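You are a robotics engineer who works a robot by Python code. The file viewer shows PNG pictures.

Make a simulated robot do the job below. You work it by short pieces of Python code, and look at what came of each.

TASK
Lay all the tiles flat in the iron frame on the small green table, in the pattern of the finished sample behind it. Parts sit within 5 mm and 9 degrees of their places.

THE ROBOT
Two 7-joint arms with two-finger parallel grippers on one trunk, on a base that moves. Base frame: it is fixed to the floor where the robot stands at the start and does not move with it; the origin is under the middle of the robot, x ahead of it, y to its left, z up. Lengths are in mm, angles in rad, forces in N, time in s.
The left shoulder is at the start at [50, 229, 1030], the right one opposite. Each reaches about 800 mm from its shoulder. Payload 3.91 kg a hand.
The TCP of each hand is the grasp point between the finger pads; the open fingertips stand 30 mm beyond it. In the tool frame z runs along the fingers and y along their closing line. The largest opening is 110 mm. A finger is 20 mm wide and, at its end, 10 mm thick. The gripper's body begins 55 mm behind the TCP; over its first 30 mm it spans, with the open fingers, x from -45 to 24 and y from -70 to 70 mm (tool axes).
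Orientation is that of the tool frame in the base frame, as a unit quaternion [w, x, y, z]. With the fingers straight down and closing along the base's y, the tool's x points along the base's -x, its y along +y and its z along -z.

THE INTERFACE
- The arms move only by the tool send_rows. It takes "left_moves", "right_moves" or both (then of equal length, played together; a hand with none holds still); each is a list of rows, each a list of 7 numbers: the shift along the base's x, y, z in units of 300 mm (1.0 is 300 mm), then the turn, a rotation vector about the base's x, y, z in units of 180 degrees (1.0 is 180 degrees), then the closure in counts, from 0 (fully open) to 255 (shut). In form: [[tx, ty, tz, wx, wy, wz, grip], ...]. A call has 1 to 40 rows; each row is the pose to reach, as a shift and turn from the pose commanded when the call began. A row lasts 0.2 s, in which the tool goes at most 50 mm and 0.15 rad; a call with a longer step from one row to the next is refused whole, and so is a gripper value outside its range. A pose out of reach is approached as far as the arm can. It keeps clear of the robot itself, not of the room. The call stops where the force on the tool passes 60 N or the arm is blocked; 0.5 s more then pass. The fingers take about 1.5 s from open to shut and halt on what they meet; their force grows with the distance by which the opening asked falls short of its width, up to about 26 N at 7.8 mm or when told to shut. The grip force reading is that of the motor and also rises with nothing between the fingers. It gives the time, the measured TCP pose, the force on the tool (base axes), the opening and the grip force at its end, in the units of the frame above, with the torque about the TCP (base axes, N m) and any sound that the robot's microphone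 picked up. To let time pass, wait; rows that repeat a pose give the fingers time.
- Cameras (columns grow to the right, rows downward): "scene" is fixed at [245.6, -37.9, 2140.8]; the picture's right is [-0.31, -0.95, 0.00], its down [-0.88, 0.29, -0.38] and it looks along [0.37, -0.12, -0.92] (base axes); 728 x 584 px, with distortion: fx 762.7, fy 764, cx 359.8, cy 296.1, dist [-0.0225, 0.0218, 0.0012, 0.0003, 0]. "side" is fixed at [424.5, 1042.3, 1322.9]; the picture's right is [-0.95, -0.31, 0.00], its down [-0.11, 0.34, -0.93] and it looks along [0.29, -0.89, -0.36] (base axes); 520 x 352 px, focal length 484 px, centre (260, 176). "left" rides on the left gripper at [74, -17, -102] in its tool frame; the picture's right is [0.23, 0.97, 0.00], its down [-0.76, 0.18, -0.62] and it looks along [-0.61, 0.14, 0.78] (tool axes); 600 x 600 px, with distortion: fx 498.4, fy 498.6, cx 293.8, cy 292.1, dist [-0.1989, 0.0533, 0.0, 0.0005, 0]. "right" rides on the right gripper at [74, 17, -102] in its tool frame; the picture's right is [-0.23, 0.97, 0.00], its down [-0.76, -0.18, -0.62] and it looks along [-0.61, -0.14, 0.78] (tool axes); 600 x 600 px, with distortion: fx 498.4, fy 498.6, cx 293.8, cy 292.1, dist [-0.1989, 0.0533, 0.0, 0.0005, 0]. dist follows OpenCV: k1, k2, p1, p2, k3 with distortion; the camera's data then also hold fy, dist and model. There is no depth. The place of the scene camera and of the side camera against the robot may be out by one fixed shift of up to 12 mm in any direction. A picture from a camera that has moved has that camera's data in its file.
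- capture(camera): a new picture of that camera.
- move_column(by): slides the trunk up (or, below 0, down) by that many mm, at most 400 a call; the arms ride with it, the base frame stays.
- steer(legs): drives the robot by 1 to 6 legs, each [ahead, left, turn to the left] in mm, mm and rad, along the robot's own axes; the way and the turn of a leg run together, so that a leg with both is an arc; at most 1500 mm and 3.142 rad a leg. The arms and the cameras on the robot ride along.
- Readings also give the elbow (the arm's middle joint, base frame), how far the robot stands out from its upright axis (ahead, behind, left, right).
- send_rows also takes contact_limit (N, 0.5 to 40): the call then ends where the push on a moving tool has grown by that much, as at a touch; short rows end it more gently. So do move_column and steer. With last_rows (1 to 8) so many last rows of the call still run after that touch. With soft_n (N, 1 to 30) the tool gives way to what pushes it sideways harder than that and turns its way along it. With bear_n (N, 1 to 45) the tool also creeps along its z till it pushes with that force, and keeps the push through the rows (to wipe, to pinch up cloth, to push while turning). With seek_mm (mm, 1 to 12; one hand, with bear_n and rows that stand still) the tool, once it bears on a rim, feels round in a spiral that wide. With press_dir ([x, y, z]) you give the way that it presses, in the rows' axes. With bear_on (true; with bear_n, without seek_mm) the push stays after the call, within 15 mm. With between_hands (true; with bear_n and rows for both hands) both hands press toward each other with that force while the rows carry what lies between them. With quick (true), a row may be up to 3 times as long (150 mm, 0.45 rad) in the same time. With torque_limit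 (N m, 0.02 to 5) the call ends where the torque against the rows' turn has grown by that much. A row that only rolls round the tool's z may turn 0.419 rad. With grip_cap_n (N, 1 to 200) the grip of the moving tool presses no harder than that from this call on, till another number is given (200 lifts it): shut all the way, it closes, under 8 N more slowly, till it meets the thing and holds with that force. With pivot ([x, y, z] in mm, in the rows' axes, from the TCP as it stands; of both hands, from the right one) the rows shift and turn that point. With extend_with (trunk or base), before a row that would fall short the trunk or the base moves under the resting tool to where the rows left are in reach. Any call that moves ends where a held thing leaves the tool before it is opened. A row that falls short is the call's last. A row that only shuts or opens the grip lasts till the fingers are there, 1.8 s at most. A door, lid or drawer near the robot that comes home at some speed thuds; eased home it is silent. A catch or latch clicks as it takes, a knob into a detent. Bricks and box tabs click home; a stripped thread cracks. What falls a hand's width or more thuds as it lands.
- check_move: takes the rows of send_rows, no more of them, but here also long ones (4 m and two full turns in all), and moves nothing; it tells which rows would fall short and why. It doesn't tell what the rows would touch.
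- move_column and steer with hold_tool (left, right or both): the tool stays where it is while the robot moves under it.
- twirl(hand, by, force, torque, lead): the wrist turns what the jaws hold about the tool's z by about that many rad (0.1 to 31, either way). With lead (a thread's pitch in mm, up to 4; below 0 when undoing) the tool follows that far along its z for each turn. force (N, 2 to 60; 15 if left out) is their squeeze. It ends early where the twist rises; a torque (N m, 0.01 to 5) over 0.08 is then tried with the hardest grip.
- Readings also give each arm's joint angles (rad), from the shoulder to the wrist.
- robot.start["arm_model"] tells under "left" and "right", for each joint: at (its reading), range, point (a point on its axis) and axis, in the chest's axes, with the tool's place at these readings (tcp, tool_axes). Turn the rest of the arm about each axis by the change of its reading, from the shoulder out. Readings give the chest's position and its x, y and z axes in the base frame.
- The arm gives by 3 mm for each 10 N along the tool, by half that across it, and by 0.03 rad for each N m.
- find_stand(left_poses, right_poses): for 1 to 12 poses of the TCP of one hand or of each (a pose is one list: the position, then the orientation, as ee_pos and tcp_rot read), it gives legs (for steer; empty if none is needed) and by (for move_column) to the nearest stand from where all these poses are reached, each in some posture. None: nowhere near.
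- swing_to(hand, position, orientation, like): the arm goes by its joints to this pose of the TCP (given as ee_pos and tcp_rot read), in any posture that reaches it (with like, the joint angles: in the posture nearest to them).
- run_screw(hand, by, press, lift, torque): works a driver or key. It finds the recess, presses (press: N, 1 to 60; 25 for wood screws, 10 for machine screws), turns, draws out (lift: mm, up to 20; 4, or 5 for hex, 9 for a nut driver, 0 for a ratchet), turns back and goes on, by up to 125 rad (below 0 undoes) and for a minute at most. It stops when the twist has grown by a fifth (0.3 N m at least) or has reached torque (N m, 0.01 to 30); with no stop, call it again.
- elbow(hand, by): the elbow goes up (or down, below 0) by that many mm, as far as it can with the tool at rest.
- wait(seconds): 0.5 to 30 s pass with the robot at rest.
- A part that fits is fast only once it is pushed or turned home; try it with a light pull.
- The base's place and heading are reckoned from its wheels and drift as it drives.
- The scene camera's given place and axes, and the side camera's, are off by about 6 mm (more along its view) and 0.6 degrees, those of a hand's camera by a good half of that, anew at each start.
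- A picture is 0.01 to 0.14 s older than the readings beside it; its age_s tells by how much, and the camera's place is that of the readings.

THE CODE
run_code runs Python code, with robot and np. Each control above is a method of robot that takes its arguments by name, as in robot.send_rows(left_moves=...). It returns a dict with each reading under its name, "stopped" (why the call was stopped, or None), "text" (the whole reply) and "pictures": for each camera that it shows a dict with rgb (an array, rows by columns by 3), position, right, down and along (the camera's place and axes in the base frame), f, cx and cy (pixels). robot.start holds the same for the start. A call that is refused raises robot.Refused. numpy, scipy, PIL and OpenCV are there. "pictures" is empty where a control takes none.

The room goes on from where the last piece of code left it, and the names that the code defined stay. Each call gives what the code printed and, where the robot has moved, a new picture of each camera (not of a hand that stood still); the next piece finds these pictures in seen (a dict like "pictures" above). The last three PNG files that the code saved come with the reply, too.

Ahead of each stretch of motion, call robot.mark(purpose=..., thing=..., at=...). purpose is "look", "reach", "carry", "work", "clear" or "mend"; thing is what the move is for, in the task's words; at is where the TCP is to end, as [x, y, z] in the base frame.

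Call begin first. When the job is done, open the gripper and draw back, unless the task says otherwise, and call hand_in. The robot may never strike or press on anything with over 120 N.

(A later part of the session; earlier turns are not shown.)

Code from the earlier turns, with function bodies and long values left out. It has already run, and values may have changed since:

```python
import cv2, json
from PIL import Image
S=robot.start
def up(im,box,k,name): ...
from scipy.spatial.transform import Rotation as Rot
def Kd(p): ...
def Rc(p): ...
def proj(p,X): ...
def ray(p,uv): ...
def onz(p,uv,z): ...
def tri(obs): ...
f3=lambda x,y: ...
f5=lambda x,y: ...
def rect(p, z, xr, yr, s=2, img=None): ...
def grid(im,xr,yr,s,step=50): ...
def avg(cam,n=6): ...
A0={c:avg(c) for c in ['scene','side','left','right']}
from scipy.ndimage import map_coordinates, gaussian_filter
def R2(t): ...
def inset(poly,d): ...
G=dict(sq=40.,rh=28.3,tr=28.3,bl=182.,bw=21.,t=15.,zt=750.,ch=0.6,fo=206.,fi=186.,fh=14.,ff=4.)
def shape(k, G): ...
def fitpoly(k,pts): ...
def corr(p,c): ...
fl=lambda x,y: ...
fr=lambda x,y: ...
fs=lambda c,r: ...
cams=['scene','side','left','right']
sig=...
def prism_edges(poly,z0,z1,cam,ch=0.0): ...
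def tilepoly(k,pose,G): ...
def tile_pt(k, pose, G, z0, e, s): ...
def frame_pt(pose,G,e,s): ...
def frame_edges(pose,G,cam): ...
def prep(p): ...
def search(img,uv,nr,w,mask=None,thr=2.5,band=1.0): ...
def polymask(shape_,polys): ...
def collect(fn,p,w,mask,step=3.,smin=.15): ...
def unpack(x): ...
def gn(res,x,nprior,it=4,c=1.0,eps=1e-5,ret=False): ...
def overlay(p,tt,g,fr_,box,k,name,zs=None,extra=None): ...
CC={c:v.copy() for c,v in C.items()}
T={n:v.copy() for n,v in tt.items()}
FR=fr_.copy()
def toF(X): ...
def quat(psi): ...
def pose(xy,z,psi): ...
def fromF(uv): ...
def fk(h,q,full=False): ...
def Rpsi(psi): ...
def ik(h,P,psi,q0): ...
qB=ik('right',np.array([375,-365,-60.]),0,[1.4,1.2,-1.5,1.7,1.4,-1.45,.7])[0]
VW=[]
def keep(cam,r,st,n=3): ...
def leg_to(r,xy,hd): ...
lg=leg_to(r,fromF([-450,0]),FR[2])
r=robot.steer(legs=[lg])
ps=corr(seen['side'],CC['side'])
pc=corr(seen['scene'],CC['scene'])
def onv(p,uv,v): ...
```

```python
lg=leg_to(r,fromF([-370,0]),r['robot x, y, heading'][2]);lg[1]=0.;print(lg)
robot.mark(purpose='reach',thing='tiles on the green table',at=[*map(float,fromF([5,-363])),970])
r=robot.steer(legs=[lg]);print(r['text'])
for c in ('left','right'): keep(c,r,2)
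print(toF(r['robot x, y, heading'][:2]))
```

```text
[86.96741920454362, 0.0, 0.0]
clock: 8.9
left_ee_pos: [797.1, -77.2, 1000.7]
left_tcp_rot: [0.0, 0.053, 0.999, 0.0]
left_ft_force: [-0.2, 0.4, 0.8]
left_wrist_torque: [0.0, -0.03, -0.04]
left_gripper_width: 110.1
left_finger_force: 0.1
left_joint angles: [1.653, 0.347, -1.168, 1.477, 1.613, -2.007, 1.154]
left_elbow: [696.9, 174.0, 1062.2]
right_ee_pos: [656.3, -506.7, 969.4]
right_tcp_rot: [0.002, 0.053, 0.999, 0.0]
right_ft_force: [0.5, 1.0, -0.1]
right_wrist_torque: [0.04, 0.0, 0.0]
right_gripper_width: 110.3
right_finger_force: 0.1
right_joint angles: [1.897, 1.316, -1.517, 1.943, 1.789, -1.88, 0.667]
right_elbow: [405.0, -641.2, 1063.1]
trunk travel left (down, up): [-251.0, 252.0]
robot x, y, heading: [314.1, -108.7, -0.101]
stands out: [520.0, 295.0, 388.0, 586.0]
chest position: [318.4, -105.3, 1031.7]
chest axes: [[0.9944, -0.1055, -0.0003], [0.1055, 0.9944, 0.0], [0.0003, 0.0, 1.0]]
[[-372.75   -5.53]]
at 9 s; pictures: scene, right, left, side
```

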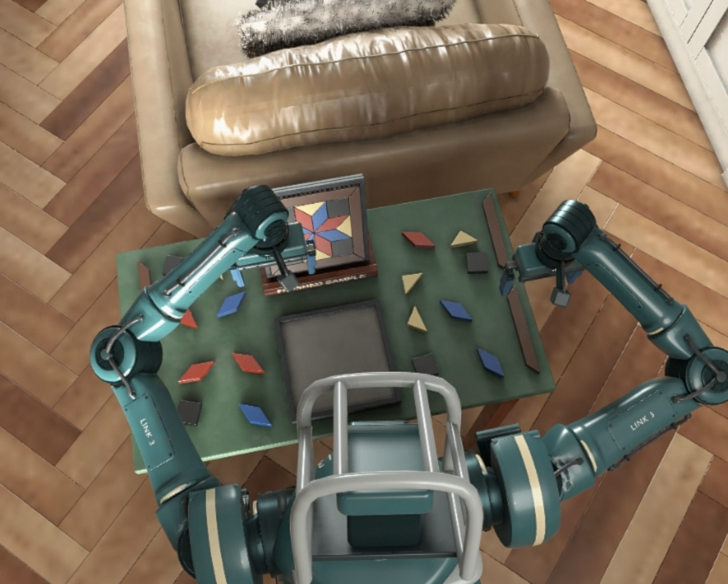

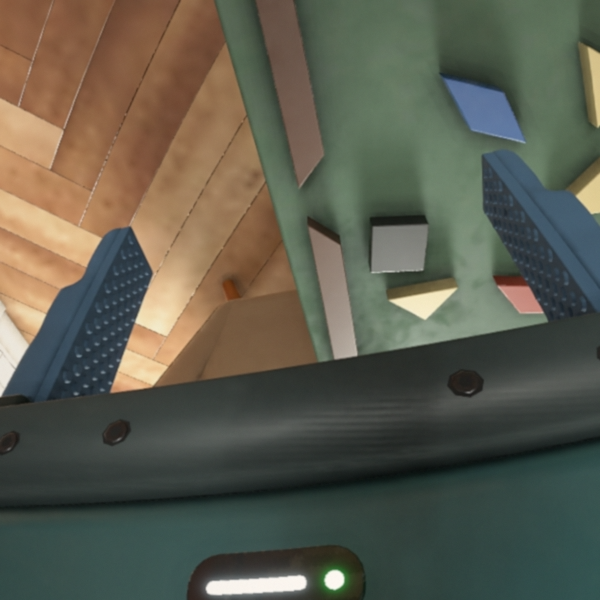

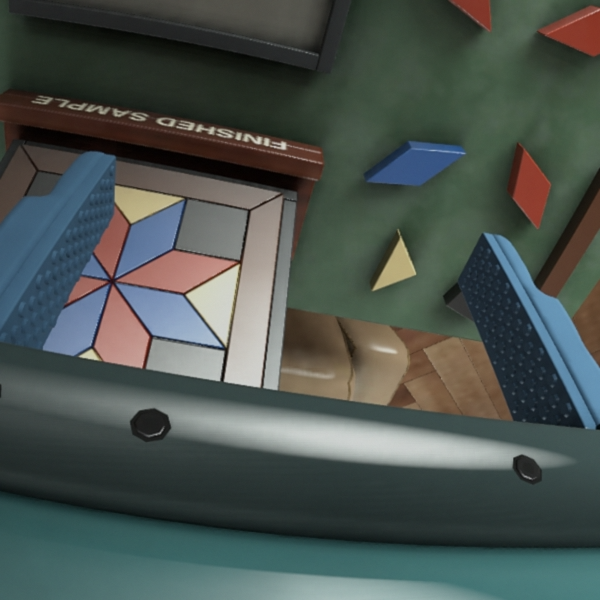

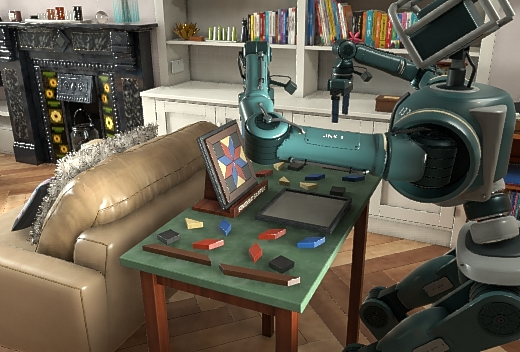

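```python
def Rq(q): return Rot.from_quat([q[1],q[2],q[3],q[0]]).as_matrix()
for v in VW:
    if 'pos' in v:
        R=Rq(v['rot']);print(v['st'],v['cam'],(v['p']['position']-v['pos'])@R,(Rc(v['p'])@R).round(4).ravel().tolist())
for h,nm in(('left','a.png'),('right','b.png')):
    v=[v for v in VW if v['cam']==h][-1];R=Rq(v['rot']);ex=[]
    for sg in(-1,1):
        w=v['w']/2*sg
        for A,B in[((10,w,30),(-10,w,30)),((10,w,30),(10,w,-30)),((-10,w,30),(-10,w,-10)),((10,w,30),(10,w+10*sg,30))]:
            ex.append(v['pos']+(np.array(A)+np.outer(np.linspace(0,1,11),np.array(B)-A))@R.T)
    overlay(v['p'],{},G,None,(0,130,600,440),3,nm,extra=ex)
```

```text
0 left [  74.6  -17.1 -102.5] [0.2262, 0.9741, 0.001, -0.7614, 0.1775, -0.6235, -0.6075, 0.1403, 0.7818]
0 right [  74.5    16.1  -100.97] [-0.2277, 0.9737, 0.0009, -0.7621, -0.1776, -0.6226, -0.6061, -0.1425, 0.7825]
0 right [  75.06   15.6  -101.6 ] [-0.2277, 0.9737, -0.0012, -0.762, -0.179, -0.6224, -0.6063, -0.1408, 0.7827]
1 left [  73.54  -16.78 -102.2 ] [0.227, 0.9739, -0.0017, -0.7615, 0.1764, -0.6237, -0.6071, 0.1429, 0.7817]
1 right [  74.16   16.52 -101.19] [-0.23, 0.9732, -0.0016, -0.7613, -0.181, -0.6226, -0.6062, -0.142, 0.7825]
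2 left [  72.9   -18.01 -100.9 ] [0.2272, 0.9738, -0.0004, -0.7624, 0.1776, -0.6222, -0.6058, 0.1417, 0.7829]
2 right [  75.4    16.89 -102.3 ] [-0.2289, 0.9735, -0.0001, -0.7615, -0.1791, -0.6229, -0.6063, -0.1425, 0.7823]
at 9 s; pictures: a.png, b.png
```

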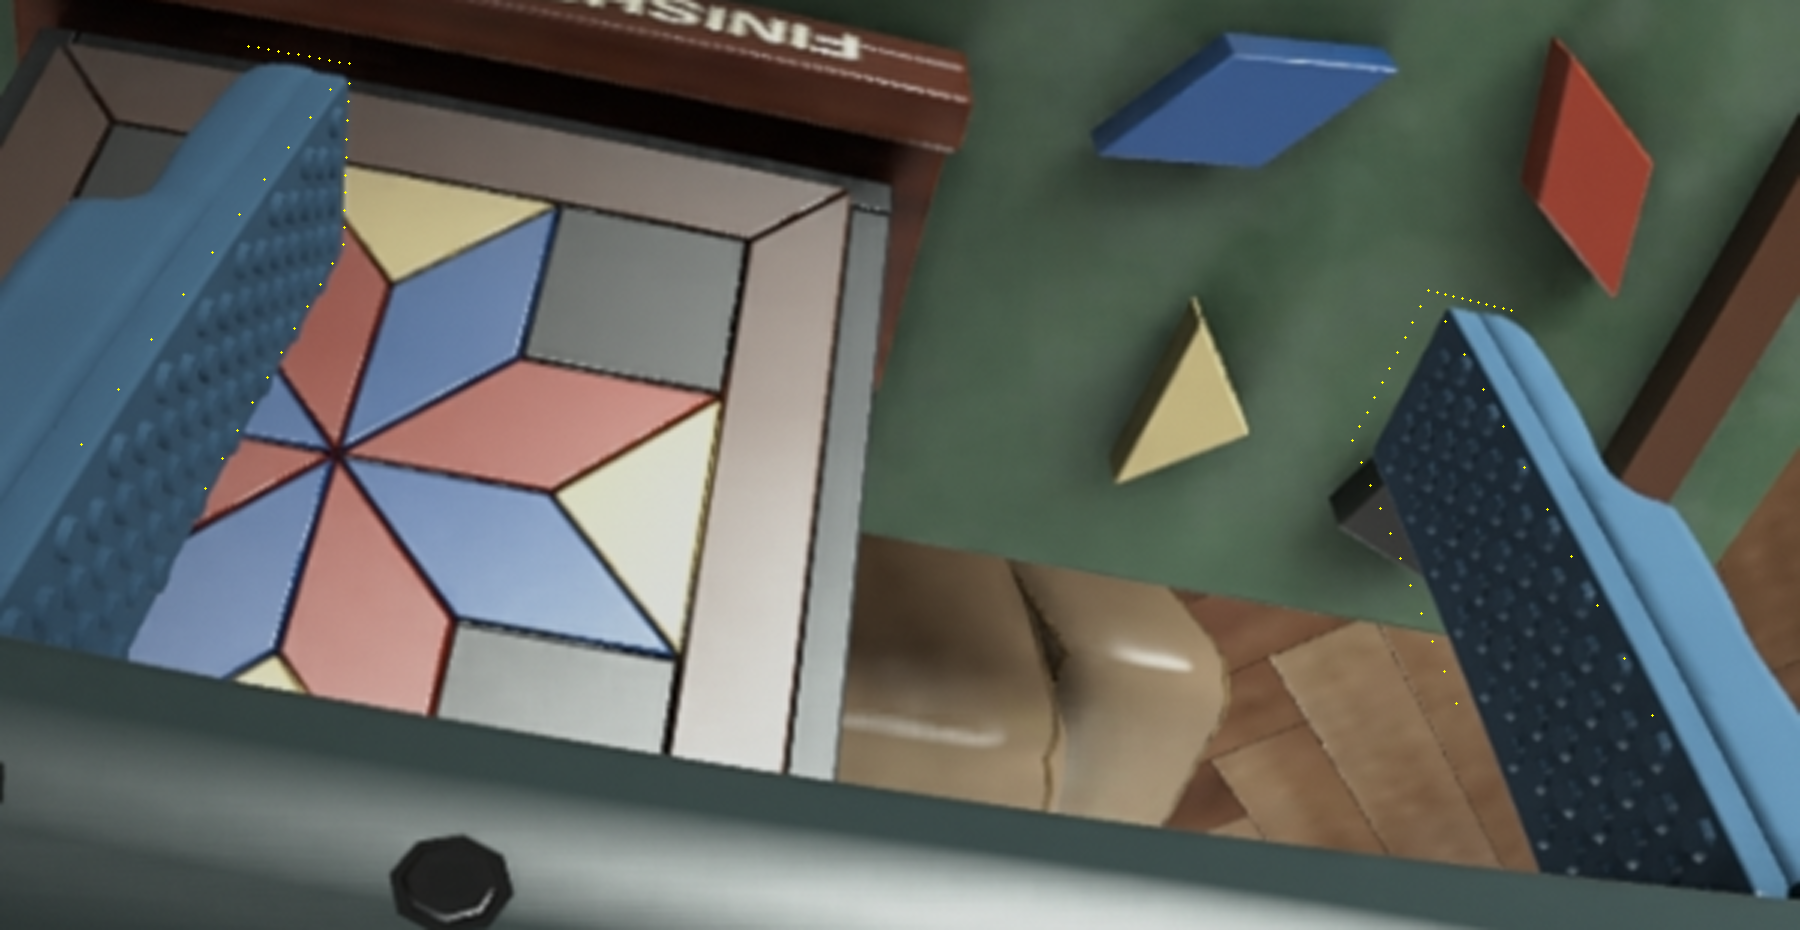

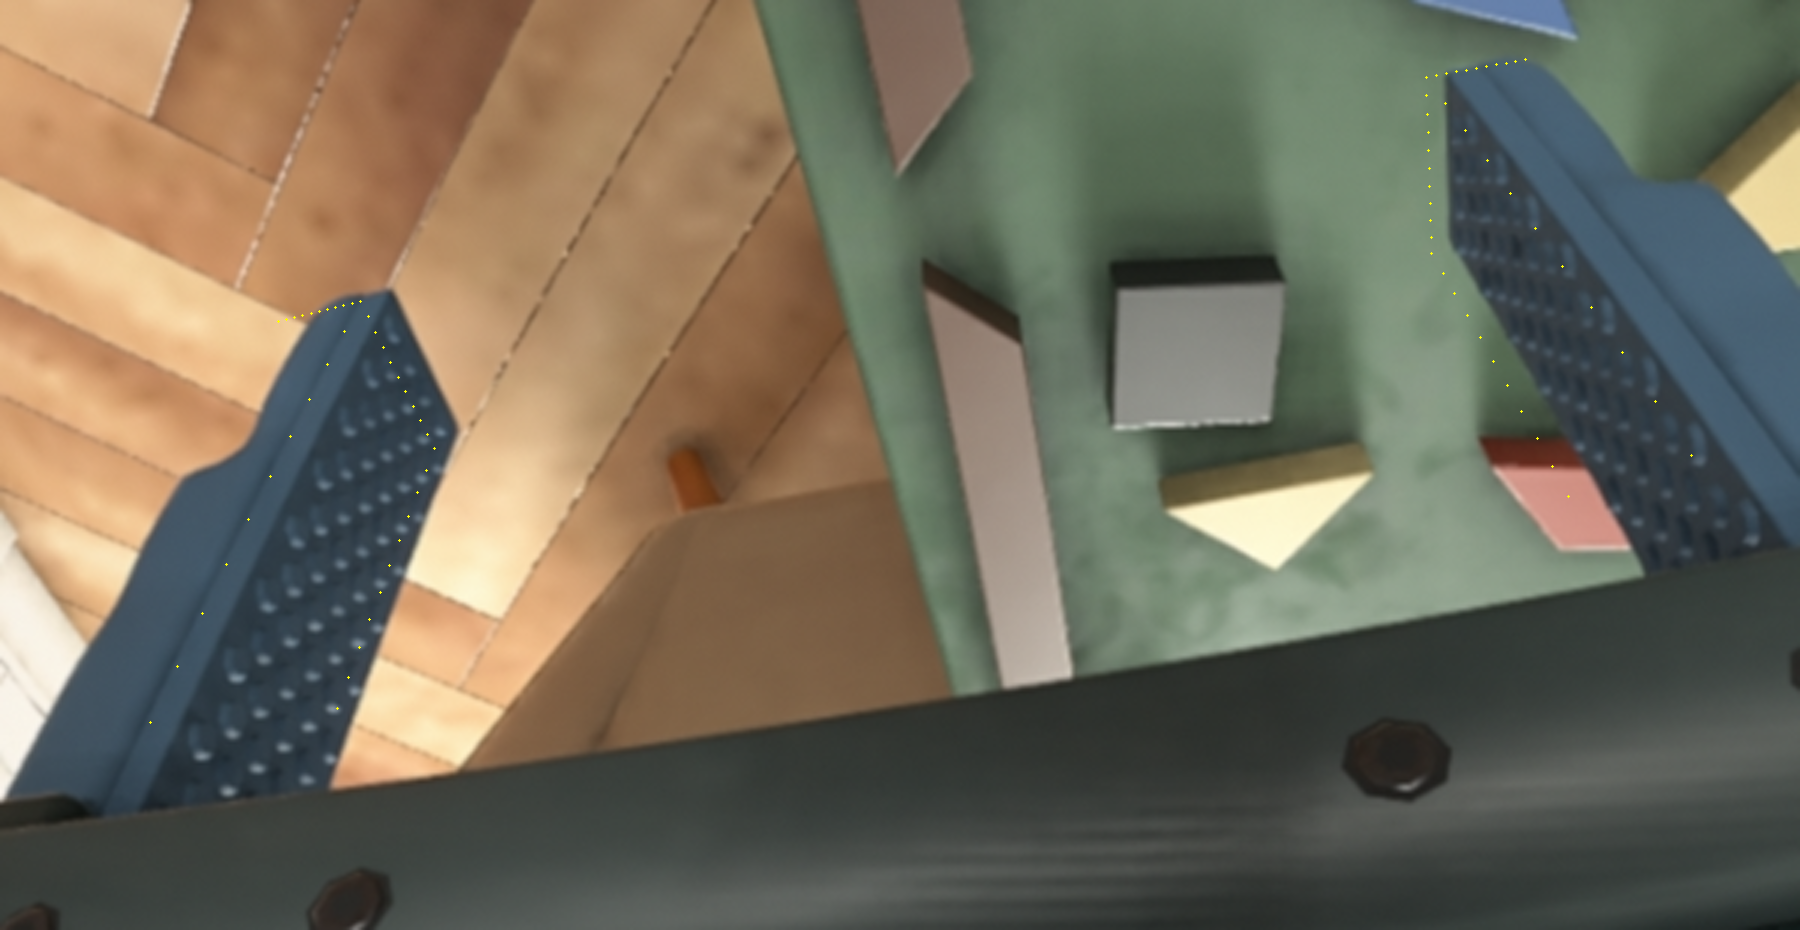

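```python
for v in VW:
    if 'pos' in v: print(v['st'],v['cam'],v['p']['position'],v['pos'],v['p']['right'].tolist(),v['p']['along'].tolist())
for i in range(3):
    q=robot.capture(camera='left');print(q['pictures']['left']['position'],q['pictures']['left']['along'].tolist(),[k for k in q if k!='pictures'],q['text'])
print(seen['left']['position'],seen['right']['position'])
```

```text
0 left [ 400.8   60.2 1103.3] [ 475.4   77.3 1000.8] [-0.2262, 0.974, -0.001] [0.6075, 0.1403, -0.7818]
0 right [ 319.3 -259.8 1206.9] [ 393.8 -275.7 1105.9] [0.2277, 0.9738, 0.001] [0.606, -0.1409, -0.7828]
0 right [ 303.6 -348.9 1071.5] [ 379.  -364.8  970.2] [0.2316, 0.9728, 0.0021] [0.6088, -0.1431, -0.7803]
1 left [ 636.6  -77.5 1102.8] [ 711.5  -68.6 1000.6] [-0.1227, 0.9925, 0.0017] [0.6188, 0.0778, -0.7816]
1 right [ 496.6 -472.6 1071.5] [ 569.  -496.9  970.6] [0.3317, 0.9434, 0.0027] [0.5909, -0.2055, -0.7801]
2 left [ 722.7  -87.4 1101.6] [ 797.1  -77.2 1000.7] [-0.123, 0.9924, 0.0004] [0.6174, 0.0768, -0.7828]
2 right [ 582.7 -481.9 1071.4] [ 656.3 -506.7  969.4] [0.3306, 0.9438, 0.0012] [0.591, -0.206, -0.7799]
[ 722.7  -87.4 1101.6] [0.6174, 0.0768, -0.7828] ['stopped', 'text', 'taken'] taken
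[ 722.7  -87.4 1101.6] [0.6174, 0.0768, -0.7828] ['stopped', 'text', 'taken'] taken
[ 722.7  -87.4 1101.6] [0.6174, 0.0768, -0.7828] ['stopped', 'text', 'taken'] taken
[ 722.7  -87.4 1101.6] [ 582.7 -481.9 1071.4]
at 9 s; pictures: none, as the robot has not moved
```

```python
def upg(im,box,k,name,gam=.7):
    x0,y0,x1,y1=box;o=cv2.resize(im[y0:y1,x0:x1],None,fx=k,fy=k,interpolation=cv2.INTER_CUBIC)
    Image.fromarray((255*(o/255.)**gam).astype(np.uint8)).save(name)
vl=[v for v in VW if v['cam']=='left']
upg(vl[1]['p']['rgb'],(0,60,360,220),5,'a.png',.55)
upg(vl[2]['p']['rgb'],(150,0,400,260),6,'b.png',.6)
upg([v for v in VW if v['cam']=='right'][1]['p']['rgb'],(380,260,560,360),9,'c.png',.6)
```

```text
at 9 s; pictures: a.png, b.png, c.png
```

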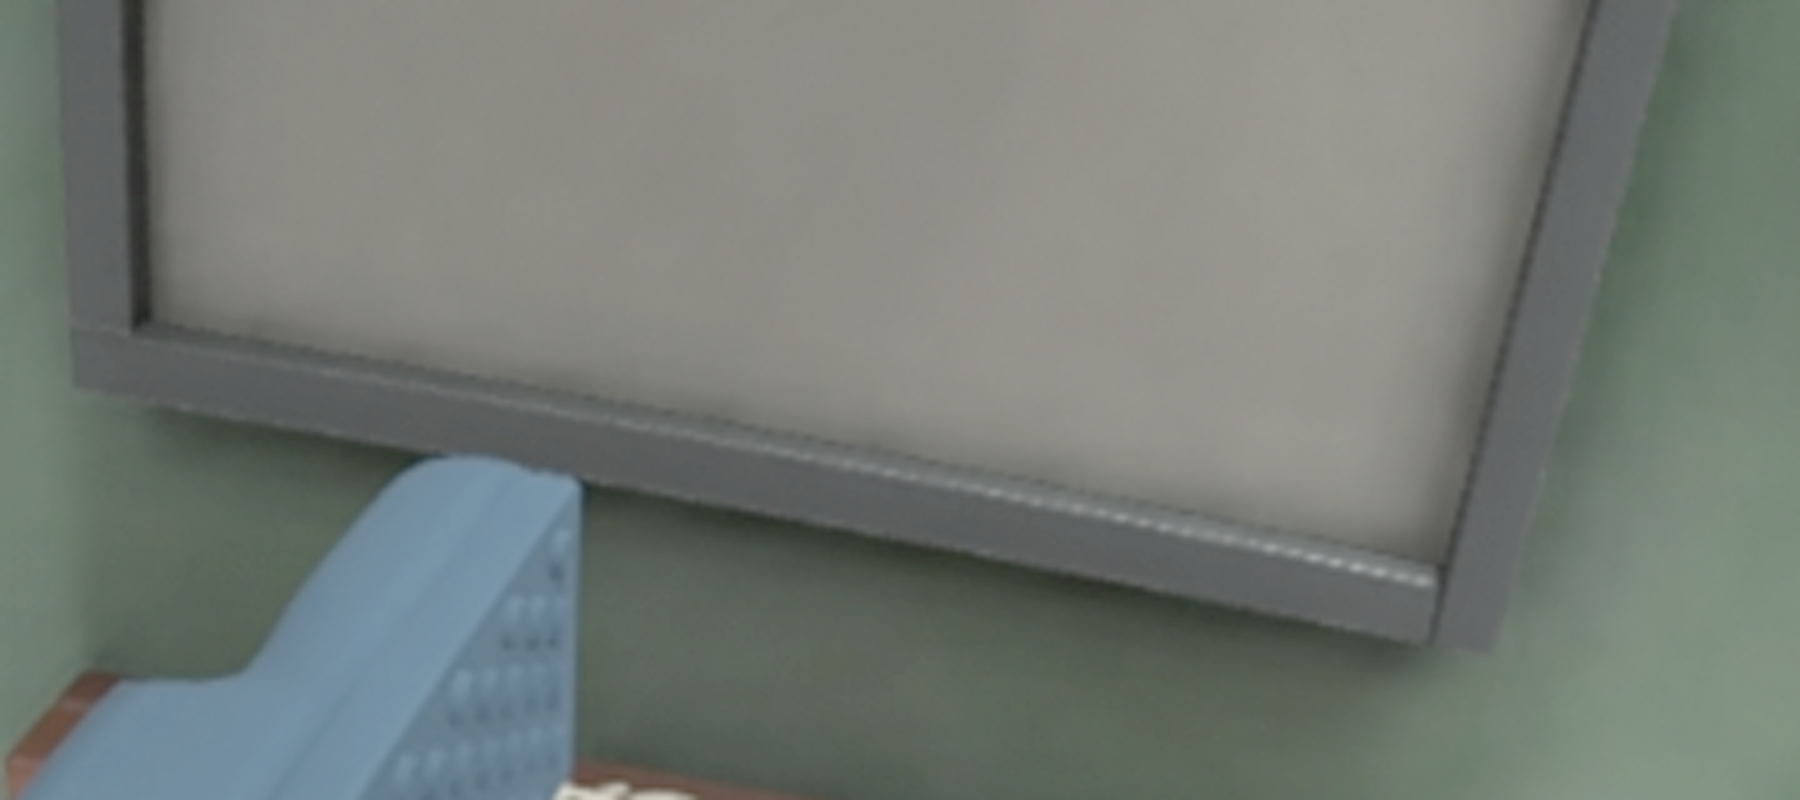

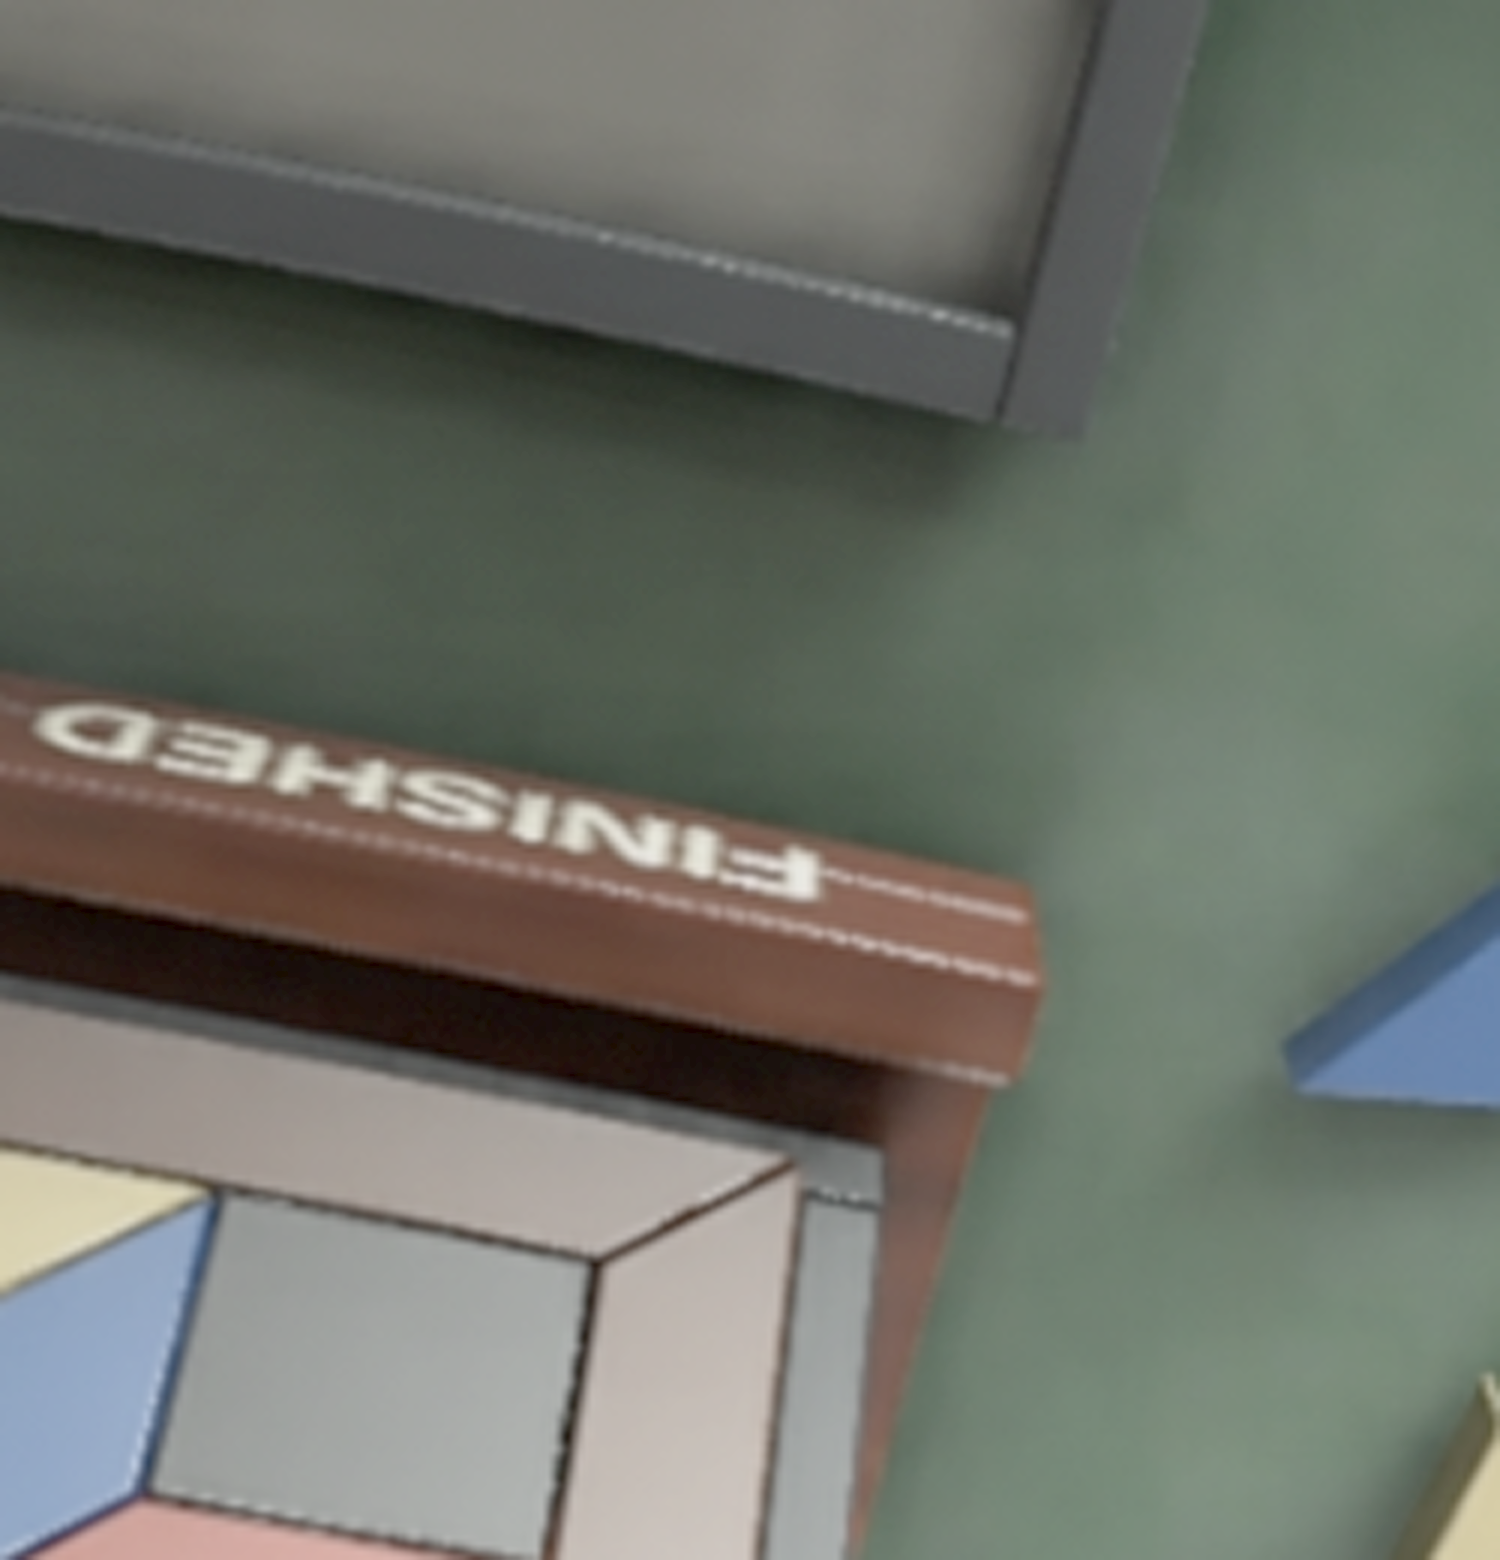

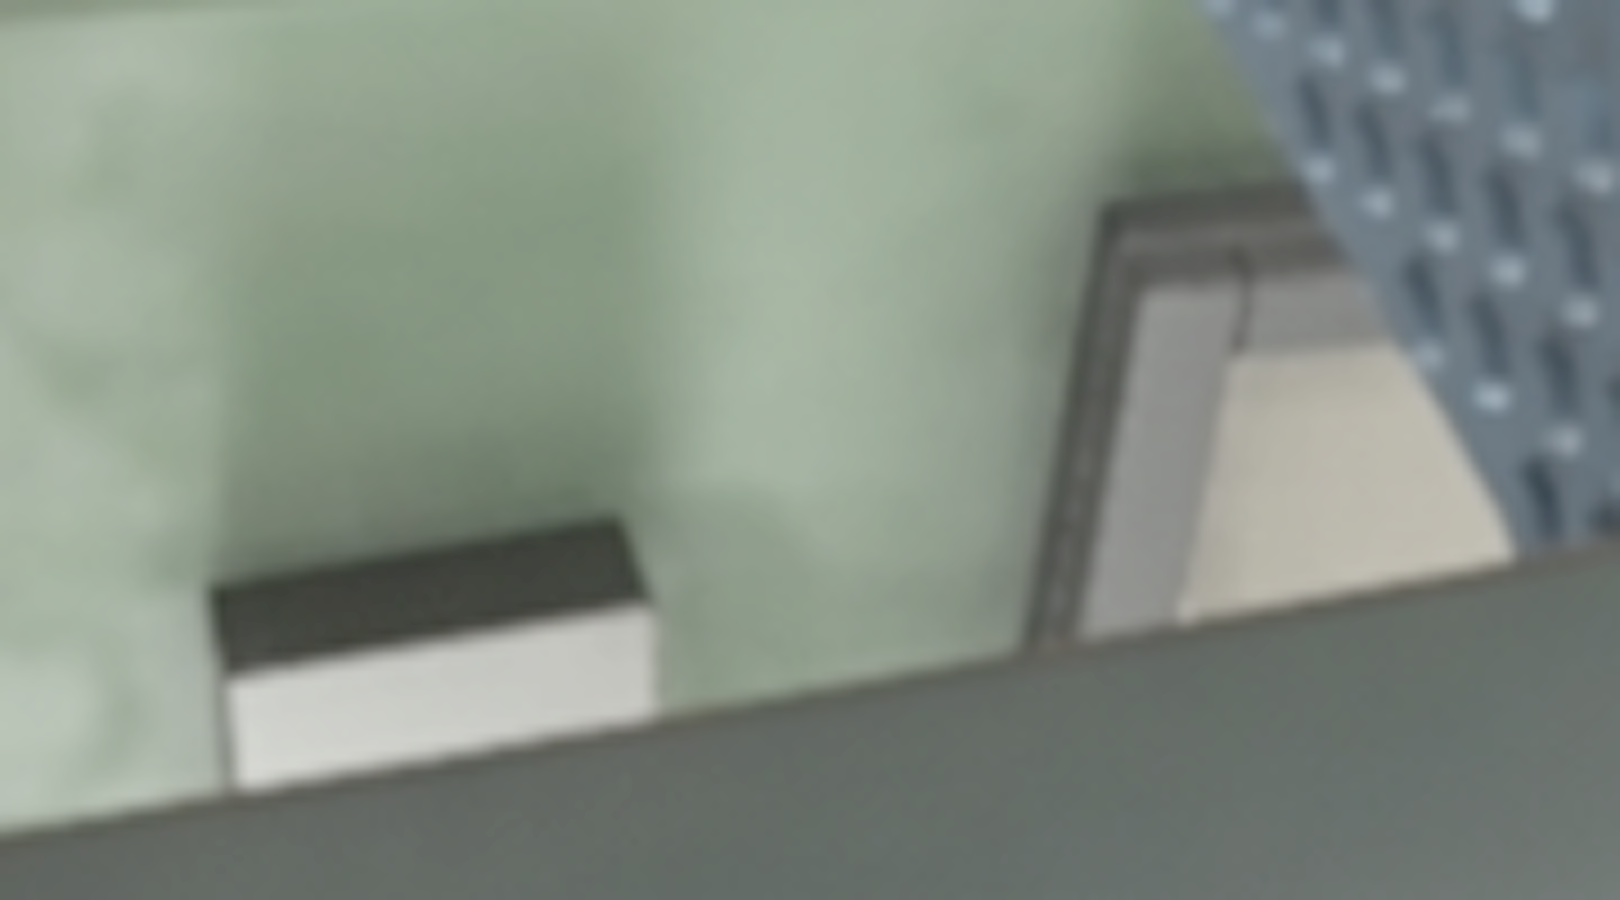

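```python
FLIP=np.diag([-1.,1,-1])
def rv(v): return cv2.Rodrigues(np.asarray(v,float).reshape(3,1))[0]
def Rz(t): c,s=np.cos(t),np.sin(t); return np.array([[c,-s,0],[s,c,0],[0,0,1]])
MOUNT={}
for h,sg in(('left',-1),('right',1)):
    M=np.mean([Rc(v['p'])@Rq(v['rot']) for v in VW if v['cam']==h],0);u_,s_,vt_=np.linalg.svd(M)
    MOUNT[h]=(np.array([-74.3,16.8*sg,101.8]),(u_@vt_)@FLIP)   # camera place and axes (rows) in the upright tool frame
def toolpose(v):
    mp,mR=MOUNT[v['cam']];Ra=Rq(v['rot'])@FLIP;Rb=Rc(v['p']).T@mR
    R=rv(.6*Rot.from_matrix(Rb@Ra.T).as_rotvec())@Ra
    v['R']=R;v['P']=.5*(v['pos']+v['p']['position']-R@mp)
GK=['sq','rh','tr','bl','bw','t','zt','fo','fi','fh','ff']
PAR={};PRI={}
def addp(n,val,sig,mean=None): PAR[n]=np.array(val,float);PRI[n]=(np.array(val if mean is None else mean,float),np.array(sig,float))
addp('G',[41.1,28.7,28.4,183.5,20.3,13.9,761.2,205.5,185.5,14,8],[.5,.5,.5,2,.6,.5,5,2,2,2,2])
for c in('scene','side'): addp('c_'+c,CC[c],sig[c],np.zeros(6))
for c in('left','right'): addp('c_'+c,CC[c],sig[c],np.zeros(6))
addp('st0',[0,0,0],[6,6,.01]);addp('st1',[0,0,0],[2,2,.004]);addp('F',FR,[30,30,.2])
for n in T: addp('T_'+n,T[n],[30,30,.3])
STC={0:np.array([0,0,0.]),1:np.array([231,-95,0.])}
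def gdict(P): g=dict(zip(GK,P['G']));g['ch']=.5;return g
def tool_of(v,P):
    d=P['v%d'%v['id']];R=rv(d[3:])@v['R'];t=v['P']+d[:3]
    if v['st']<2: s=P['st%d'%v['st']];Q_=Rz(s[2]);R=Q_@R;t=Q_@(t-STC[v['st']])+STC[v['st']]+[s[0],s[1],0]
    return t,R
def cam_local(h,P):
    mp,mR=MOUNT[h];c=P['c_'+h];return mp+c[:3]@mR,rv(c[3:]).T@mR
def cam_of(v,P):
    if v['cam'] in('scene','side'):
        c=P['c_'+v['cam']];R=Rc(v['p']);return v['p']['position']+c[:3]@R,rv(c[3:]).T@R
    t,R=tool_of(v,P);cp,cR=cam_local(v['cam'],P);return t+R@cp,cR@R.T
def pproj(p,c):
    K,d=Kd(p);z=np.maximum(c[:,2],1);x=c[:,0]/z;y=c[:,1]/z;r2=x*x+y*y;k=1+d[0]*r2+d[1]*r2*r2
    return np.c_[K[0,0]*(x*k+2*d[2]*x*y+d[3]*(r2+2*x*x))+K[0,2],K[1,1]*(y*k+d[2]*(r2+2*y*y)+2*d[3]*x*y)+K[1,2]]
_lc={}
def local_verts(k,g):
    key=(k,)+tuple(g[a] for a in GK if a!='zt')
    if key not in _lc:
        if len(_lc)>3000:_lc.clear()
        if k=='F':
            q=np.array([[-1,-1],[1,-1],[1,1],[-1,1.]])/2
            V=np.r_[np.c_[q*g['fo'],[0.15]*4],np.c_[q*(g['fo']-.4),[g['fh']-.2]*4],np.c_[q*g['fi'],[g['ff']]*4],np.c_[q*(g['fi']+.4),[g['fh']-.2]*4]]
        else:
            sh=shape(k,g);n=len(sh);ch=g['ch'];a=inset(sh,.25*ch)
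            V=np.r_[np.c_[a,[.25*ch]*n],np.c_[inset(sh,.45*ch),[g['t']-.4*ch]*n],np.c_[a,[g['t']-.25*ch]*n]]
        _lc[key]=V
    return _lc[key]
def objpose(o,v,P,g,tp=None):
    """o: name of a parameter block: F, T_x (on the table), P_x (in the frame), H_x (held)"""
    q=P[o]
    if o[0]=='H':
        t,R=tp or tool_of(v,P);return t+R@q[:3],R@rv([q[3],q[4],0])@Rz(q[5])
    return np.array([q[0],q[1],g['zt']+(g['ff'] if o[0]=='P' else 0)]),Rz(q[2])
kind=lambda o:'F' if o=='F' else o[2]
def table(v,P,objs):
    g=gdict(P);cp,cR=cam_of(v,P);tp=tool_of(v,P) if 'P' in v else None;out=[]
    for o in objs:
        t,R=objpose(o,v,P,g,tp);out.append((local_verts(kind(o),g)@R.T+t-cp)@cR.T)
    return out
BODY=dict(left=[(0,338),(300,374),(600,422),(600,600),(0,600)],right=[(0,396),(300,357),(600,306),(600,600),(0,600)])
def hull_fill(m,uv,val=0): cv2.fillConvexPoly(m,cv2.convexHull(np.round(np.clip(uv,-3000,3000)).astype(np.int32)),val)
def handmask(v,P):
    m=np.ones((600,600),np.uint8);cv2.fillPoly(m,[np.array(BODY[v['cam']],np.int32)],0);cp,cR=cam_local(v['cam'],P);w=v['w']/2
    for sg in(-1,1):
        for z0,z1,th in((-30.3,-10,11),(-14,5,19),(0,25,21)):
            B=np.array([[x_,sg*y_,z_] for x_ in(-10.6,10.6) for y_ in(w-.3,w+th) for z_ in(z0,z1)])
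            hull_fill(m,pproj(v['p'],(B-cp)@cR.T))
    return cv2.erode(m,np.ones((7,7),np.uint8))
def hidden(cam,X,poly,z0,z1):
    # is the segment cam->X cut by the upright convex prism?
    e=np.roll(poly,-1,0)-poly;N=np.c_[e[:,1],-e[:,0],np.zeros(len(e))];N/=np.linalg.norm(N,axis=1)[:,None]
    d=np.r_[(N[:,:2]*poly).sum(1),z1,-z0];N=np.r_[N,[[0,0,1.],[0,0,-1.]]]
    a=d-N@cam;b=(X-cam)@N.T;t=a/np.where(np.abs(b)<1e-9,1e-9,b)
    return np.where(b<0,t,0).max(1)<np.minimum(np.where(b>=0,t,9).min(1),.998)
def search2(img,uv,nr,w,first,thr=2.0):
    # nr points out of the face; first: take the innermost clear edge
    ts=np.arange(-w-1,w+1.01,.25);tg=np.c_[nr[:,1],-nr[:,0]];prof=0
    for o in(-1.2,0,1.2):
        q=uv[:,None,:]+o*tg[:,None,:]+ts[None,:,None]*nr[:,None,:]
        prof=prof+cv2.remap(img,q[...,0].astype(np.float32),q[...,1].astype(np.float32),cv2.INTER_CUBIC,borderMode=cv2.BORDER_REPLICATE)/3
    g=gaussian_filter(np.linalg.norm(prof[:,4:]-prof[:,:-4],axis=-1),(0,1.0),mode='nearest');tt=ts[2:-2]
    pk=np.zeros_like(g,bool);pk[:,1:-1]=(g[:,1:-1]>=g[:,2:])&(g[:,1:-1]>g[:,:-2])&(g[:,1:-1]>thr)
    gw=g*np.exp(-.5*(tt/w)**2)*pk;k=gw.argmax(1);ok=pk.any(1)
    k=np.where(first,(pk&(gw>=.45*gw.max(1)[:,None])).argmax(1),k);k=np.clip(k,1,len(tt)-2);r=np.arange(len(k))
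    a,b,c=g[r,k-1],g[r,k],g[r,k+1];d=np.clip(.5*(a-c)/np.minimum(a-2*b+c,-1e-9),-1,1)*.25
    return uv+(tt[k]+d)[:,None]*nr,ok,b
def samples(v,P):
    g=gdict(P);objs=v['objs'];cp,cR=cam_of(v,P);tb=table(v,P,objs);p=v['p'];hand='P' in v;rows=[];off=0;W_=[]
    for oi,(o,V) in enumerate(zip(objs,tb)):
        t,R=objpose(o,v,P,g);c=(cp-t)@R;E=[];L=local_verts(kind(o),g)
        if o=='F':
            for i,nr in enumerate([(0,-1),(1,0),(0,1),(-1,0)]):
                j=(i+1)%4;d=c[:2]@np.array(nr);do=(d-g['fo']/2)/c[2];di=(g['fi']/2-d)/c[2]
                if do>.1:E.append((i,j,0,.5))
                if do<-.03 or do>.35:E.append((4+i,4+j,0,.7))
                if di>.12:E.append((8+i,8+j,0,.8))
                if di<-.02 or di>.35:E.append((12+i,12+j,0,1))
        else:
            n=len(L)//3;e=np.roll(L[:n,:2],-1,0)-L[:n,:2];N=np.c_[e[:,1],-e[:,0]]/np.linalg.norm(e,axis=1)[:,None];vis=((c[:2]-L[:n,:2])*N).sum(1)/c[2]
            for i in range(n):
                j=(i+1)%n
                if vis[i]<=0 or (vis[i]>.06 and v['cam']!='scene'): E.append((n+i,n+j,hand,1))
                if vis[i]>.03:E.append((i,j,0,.8))
                if (vis[i]>0)!=(vis[i-1]>0) and hand:E.append((i,2*n+i,0,.25))
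        cen=V[len(V)//3:2*len(V)//3].mean(0)
        for i,j,first,wt in E:
            A,B=V[i],V[j];Lp=np.linalg.norm(A[:2]/max(A[2],30)-B[:2]/max(B[2],30))*p['f']
            if Lp<7: continue
            m=min(.35,(4 if hand else 2.5)/Lp);s=np.linspace(m,1-m,int(np.clip(Lp/4,2,70)))
            rows.append(np.c_[np.full(len(s),off+i),np.full(len(s),off+j),s,np.full(len(s),oi),np.full(len(s),first),np.full(len(s),wt),np.tile(cen,(len(s),1))])
        off+=len(V)
    rows=np.concatenate(rows);V=np.concatenate(tb);a=rows[:,0].astype(int);b=rows[:,1].astype(int);s=rows[:,2:3];oi=rows[:,3].astype(int)
    X=V[a]*(1-s)+V[b]*s;uv=pproj(p,X);H_,Wd=p['rgb'].shape[:2]
    ok=(X[:,2]>30)&(np.abs(X[:,:2]).max(1)<X[:,2]*.85)&(uv[:,0]>4)&(uv[:,0]<Wd-5)&(uv[:,1]>4)&(uv[:,1]<H_-5)
    iu=np.clip(uv.round().astype(int),0,[Wd-1,H_-1]);Xw=X@cR+cp
    if hand:
        m=handmask(v,P)
        for ex in v.get('block',[]): cv2.fillPoly(m,[np.array(ex,np.int32)],0)
        ok&=m[iu[:,1],iu[:,0]]>0
    for k,o in enumerate(objs):
        if o[0]=='H':
            m=np.ones((600,600),np.uint8);hull_fill(m,pproj(p,tb[k]));m=cv2.erode(m,np.ones((9,9),np.uint8));ok&=(oi==k)|(m[iu[:,1],iu[:,0]]>0);continue
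        t,R=objpose(o,v,P,g);idx=np.where(ok&(oi!=k))[0]
        if o=='F':
            hi,ho=g['fi']/2,g['fo']/2
            for q in range(4):
                poly=np.array([[hi,-ho],[ho,-ho],[ho,ho],[hi,ho]])@R2(q*np.pi/2+P['F'][2]).T+t[:2];ok[idx]&=~hidden(cp,Xw[idx],poly,t[2],t[2]+g['fh']-.3)
        else: ok[idx]&=~hidden(cp,Xw[idx],inset(shape(kind(o),g),-1.2)@R[:2,:2].T+t[:2],t[2]-1,t[2]+g['t']-.8)
    tg=pproj(p,X+1e-3*(V[b]-V[a]))-uv;tg/=np.linalg.norm(tg,axis=1)[:,None]+1e-12;nr=np.c_[-tg[:,1],tg[:,0]]
    nr*=np.where(((pproj(p,X+.01*(X-rows[:,6:9]))-uv)*nr).sum(1)<0,-1,1)[:,None]
    return dict(a=a[ok],b=b[ok],s=s[ok],oi=oi[ok],first=rows[ok,4]>0,wt=rows[ok,5],uv=uv[ok],nr=nr[ok])
def measure(v,P,w,first=True):
    m=samples(v,P)
    if len(m['a'])==0: v['m']=None;return
    if 'lin' not in v['p']: prep(v['p'])
    q,ok,b=search2(v['p']['lin'],m['uv'],m['nr'],w,m['first']&first);m['q']=q;m['wt']=m['wt']*np.minimum(1,b/8)
    m={k:x_[ok] for k,x_ in m.items()}
    # errors along one edge are not independent
    _,inv,cnt=np.unique(m['a']*1000+m['b'],return_inverse=True,return_counts=True);m['wt']=m['wt']/np.sqrt(np.maximum(1,cnt[inv]/4))
    v['m']=m if ok.any() else None
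def vres(v,V):
    m=v['m'];X=V[m['a']]*(1-m['s'])+V[m['b']]*m['s'];return ((pproj(v['p'],X)-m['q'])*m['nr']).sum(1)
EXTRA=[]
def solve(views,free,it=2,c=.5,spx=.45,extra=()):
    idx={};n=0
    for f in free: idx[f]=n;n+=len(PAR[f])
    for k in range(it):
        B=[]
        for v in views:
            if v.get('m') is None: continue
            tb=table(v,PAR,v['objs']);V=np.concatenate(tb);r0=vres(v,V);cols=[];J=[];offs=np.cumsum([0]+[len(t) for t in tb]);used=set(v['m']['oi'])
            dep=[(f,None) for f in('G','c_'+v['cam'])+(('v%d'%v['id'],'st%d'%v['st']) if 'P' in v else())]+[(o,i) for i,o in enumerate(v['objs']) if i in used]
            for f,oi in dep:
                if f not in idx: continue
                for i in range(len(PAR[f])):
                    P=dict(PAR);P[f]=PAR[f].copy();P[f][i]+=1e-5
                    if oi is None: V2=np.concatenate(table(v,P,v['objs']))
                    else: V2=V.copy();V2[offs[oi]:offs[oi+1]]=table(v,P,[f])[0]
                    J.append((vres(v,V2)-r0)/1e-5);cols.append(idx[f]+i)
            if cols: B.append((np.array(cols),np.array(J).T,r0,v['m']['wt']/(spx*v.get('sc',1)),c))
        for fn,deps in extra:
            r0=fn(PAR);J=[];cols=[]
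            for f in deps:
                if f not in idx: continue
                for i in range(len(PAR[f])):
                    P=dict(PAR);P[f]=PAR[f].copy();P[f][i]+=1e-5;J.append((fn(P)-r0)/1e-5);cols.append(idx[f]+i)
            if cols:B.append((np.array(cols),np.array(J).T,r0,np.ones(len(r0)),1e3))
        pw=np.concatenate([1/PRI[f][1]**2 for f in free]);pr=np.concatenate([PAR[f]-PRI[f][0] for f in free]);dx=np.zeros(n)
        for mi in range(7):
            H=np.diag(pw);gr=pw*pr
            for cols,J,r0,wt,cc in B:
                w=wt**2/(1+((r0+J@dx[cols])/(cc*[8,4,2,1,1,1,1][mi]))**2);H[np.ix_(cols,cols)]+=J.T@(J*w[:,None]);gr[cols]+=J.T@(w*r0)
            dx=-np.linalg.solve(H,gr)
        for f in free: PAR[f]=PAR[f]+dx[idx[f]:idx[f]+len(PAR[f])]
    sd=np.sqrt(np.diag(np.linalg.inv(H)));return {f:sd[idx[f]:idx[f]+len(PAR[f])] for f in free}
def medres(v): return np.nan if v.get('m') is None else float(np.median(np.abs(vres(v,np.concatenate(table(v,PAR,v['objs']))))))
def show(v,name,box=(0,0,600,430),k=3,gam=.75,extra=None):
    x0,y0,x1,y1=box;o=cv2.resize(v['p']['rgb'][y0:y1,x0:x1],None,fx=k,fy=k,interpolation=cv2.INTER_CUBIC);o=(255*(o/255.)**gam).astype(np.uint8)
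    m=samples(v,PAR)
    for u,oi in zip((m['uv']-[x0,y0]+.5)*k-.5,m['oi']): cv2.circle(o,(int(round(u[0])),int(round(u[1]))),1,{'H':(255,255,0),'F':(255,0,255)}.get(v['objs'][oi][0],(0,255,255)),-1)
    if extra is not None:
        cp,cR=cam_of(v,PAR)
        for u in (pproj(v['p'],(extra-cp)@cR.T)-[x0,y0]+.5)*k-.5: cv2.circle(o,(int(round(u[0])),int(round(u[1]))),1,(0,255,0),-1)
    Image.fromarray(o).save(name)
ONTAB=list(T);INFR=[]
def register(v,i):
    v['id']=i;v['objs']=['F']+['T_'+n for n in ONTAB]+['P_'+n for n in INFR]
    if 'pos' in v: toolpose(v);addp('v%d'%i,np.zeros(6),[.5]*3+[.0012]*3)
    else: v['sc']=1.5
for i,v in enumerate(VW): register(v,i)
FT=dict(left=[((116,157),(-10,-55,-30)),((115,209),(10,-55,-30)),((483,233),(-10,55,-30)),((458,282),(10,55,-30))],
        right=[((130,226),(-10,-55,-30)),((153,273),(10,-55,-30)),((482,154),(-10,55,-30)),((483,209),(10,55,-30))])
def ftres(h):
    p=A0[h];X=np.array([a[1] for a in FT[h]],float);uv=np.array([a[0] for a in FT[h]],float)
    def fn(P): cp,cR=cam_local(h,P);return ((pproj(p,(X-cp)@cR.T)-uv)/2.5).ravel()
    return fn,['c_'+h]
EXTRA=[ftres('left'),ftres('right')]
print([ (e[0](PAR)*2.5).round(1) for e in EXTRA])
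import time;t0=time.time()
allfree=lambda views:['G','F','st0','st1']+['c_'+c for c in cams]+sorted({o for v in views for o in v['objs'] if o!='F'})+['v%d'%v['id'] for v in views if 'P' in v]
for w,f in((7,0),(4,0),(2.5,0),(2,1)):
    for v in VW: measure(v,PAR,w if 'P' in v else 1.3,f>0)
    sd=solve(VW,allfree(VW),it=1,c=w/4,extra=EXTRA);print(w,[round(medres(v),2) for v in VW],time.time()-t0)
print(dict(zip(GK,PAR['G'].round(2).tolist())),sd['G'])
for f in['F','st0','st1']:print(f,PAR[f]*[1,1,57.3],sd[f])
for c in cams:print(c,PAR['c_'+c]*[1,1,1,57.3,57.3,57.3],sd['c_'+c]*[1,1,1,57.3,57.3,57.3])
print([ (e[0](PAR)*2.5).round(1) for e in EXTRA])
show(VW[5],'a.png');show(VW[6],'b.png')
```

```text
[array([ -7. ,  -2.5,  -7.4,   5.8, -10.5,  -3.4, -11. ,  -2.2]), array([-12.7,   2.9, -11.2,   4.8, -12.6,   0.9, -11.5,   4.6])]
7 [0.29, 0.17, 0.32, 0.53, 0.15, 0.57, 0.31, 0.47, 0.26] 0.8196060657501221
4 [0.23, 0.18, 0.23, 0.27, 0.11, 0.41, 0.16, 0.32, 0.17] 1.442380428314209
2.5 [0.22, 0.19, 0.21, 0.22, 0.11, 0.32, 0.14, 0.26, 0.15] 2.1157941818237305
2 [0.22, 0.19, 0.22, 0.21, 0.12, 0.3, 0.12, 0.27, 0.15] 2.77535343170166
{'sq': 41.02, 'rh': 28.88, 'tr': 28.91, 'bl': 184.86, 'bw': 20.81, 't': 13.75, 'zt': 757.63, 'fo': 207.29, 'fi': 187.53, 'fh': 13.86, 'ff': 13.53} [0.12 0.08 0.15 0.48 0.13 0.09 0.99 0.47 0.44 0.38 0.56]
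F [ 688.1  -147.82   -6.5 ] [0.68 0.61 0.  ]
st0 [-2.24 -0.98  0.18] [0.88 1.22 0.  ]
st1 [-0.25 -0.43  0.03] [0.58 0.75 0.  ]
scene [ -0.04  -5.87 -13.39   0.19   0.48  -0.4 ] [4.32 4.27 2.31 0.17 0.16 0.1 ]
side [ 2.24 -5.79  0.63  0.13 -0.06  0.52] [3.22 2.22 3.81 0.08 0.14 0.07]
left [-3.01 -1.78  4.05 -0.03  0.05  0.05] [0.47 0.45 0.79 0.09 0.11 0.09]
right [-2.17  2.02 -2.2   0.38 -0.19 -0.08] [0.52 0.5  0.81 0.09 0.11 0.09]
[array([ 1.4, -2.5,  0.3,  6.6,  0.1, -2. , -1.1, -0.7]), array([-1. , -0.7, -0.1,  1.5, -1.4, -2.3, -0.8,  1.4])]
at 9 s; pictures: a.png, b.png
```

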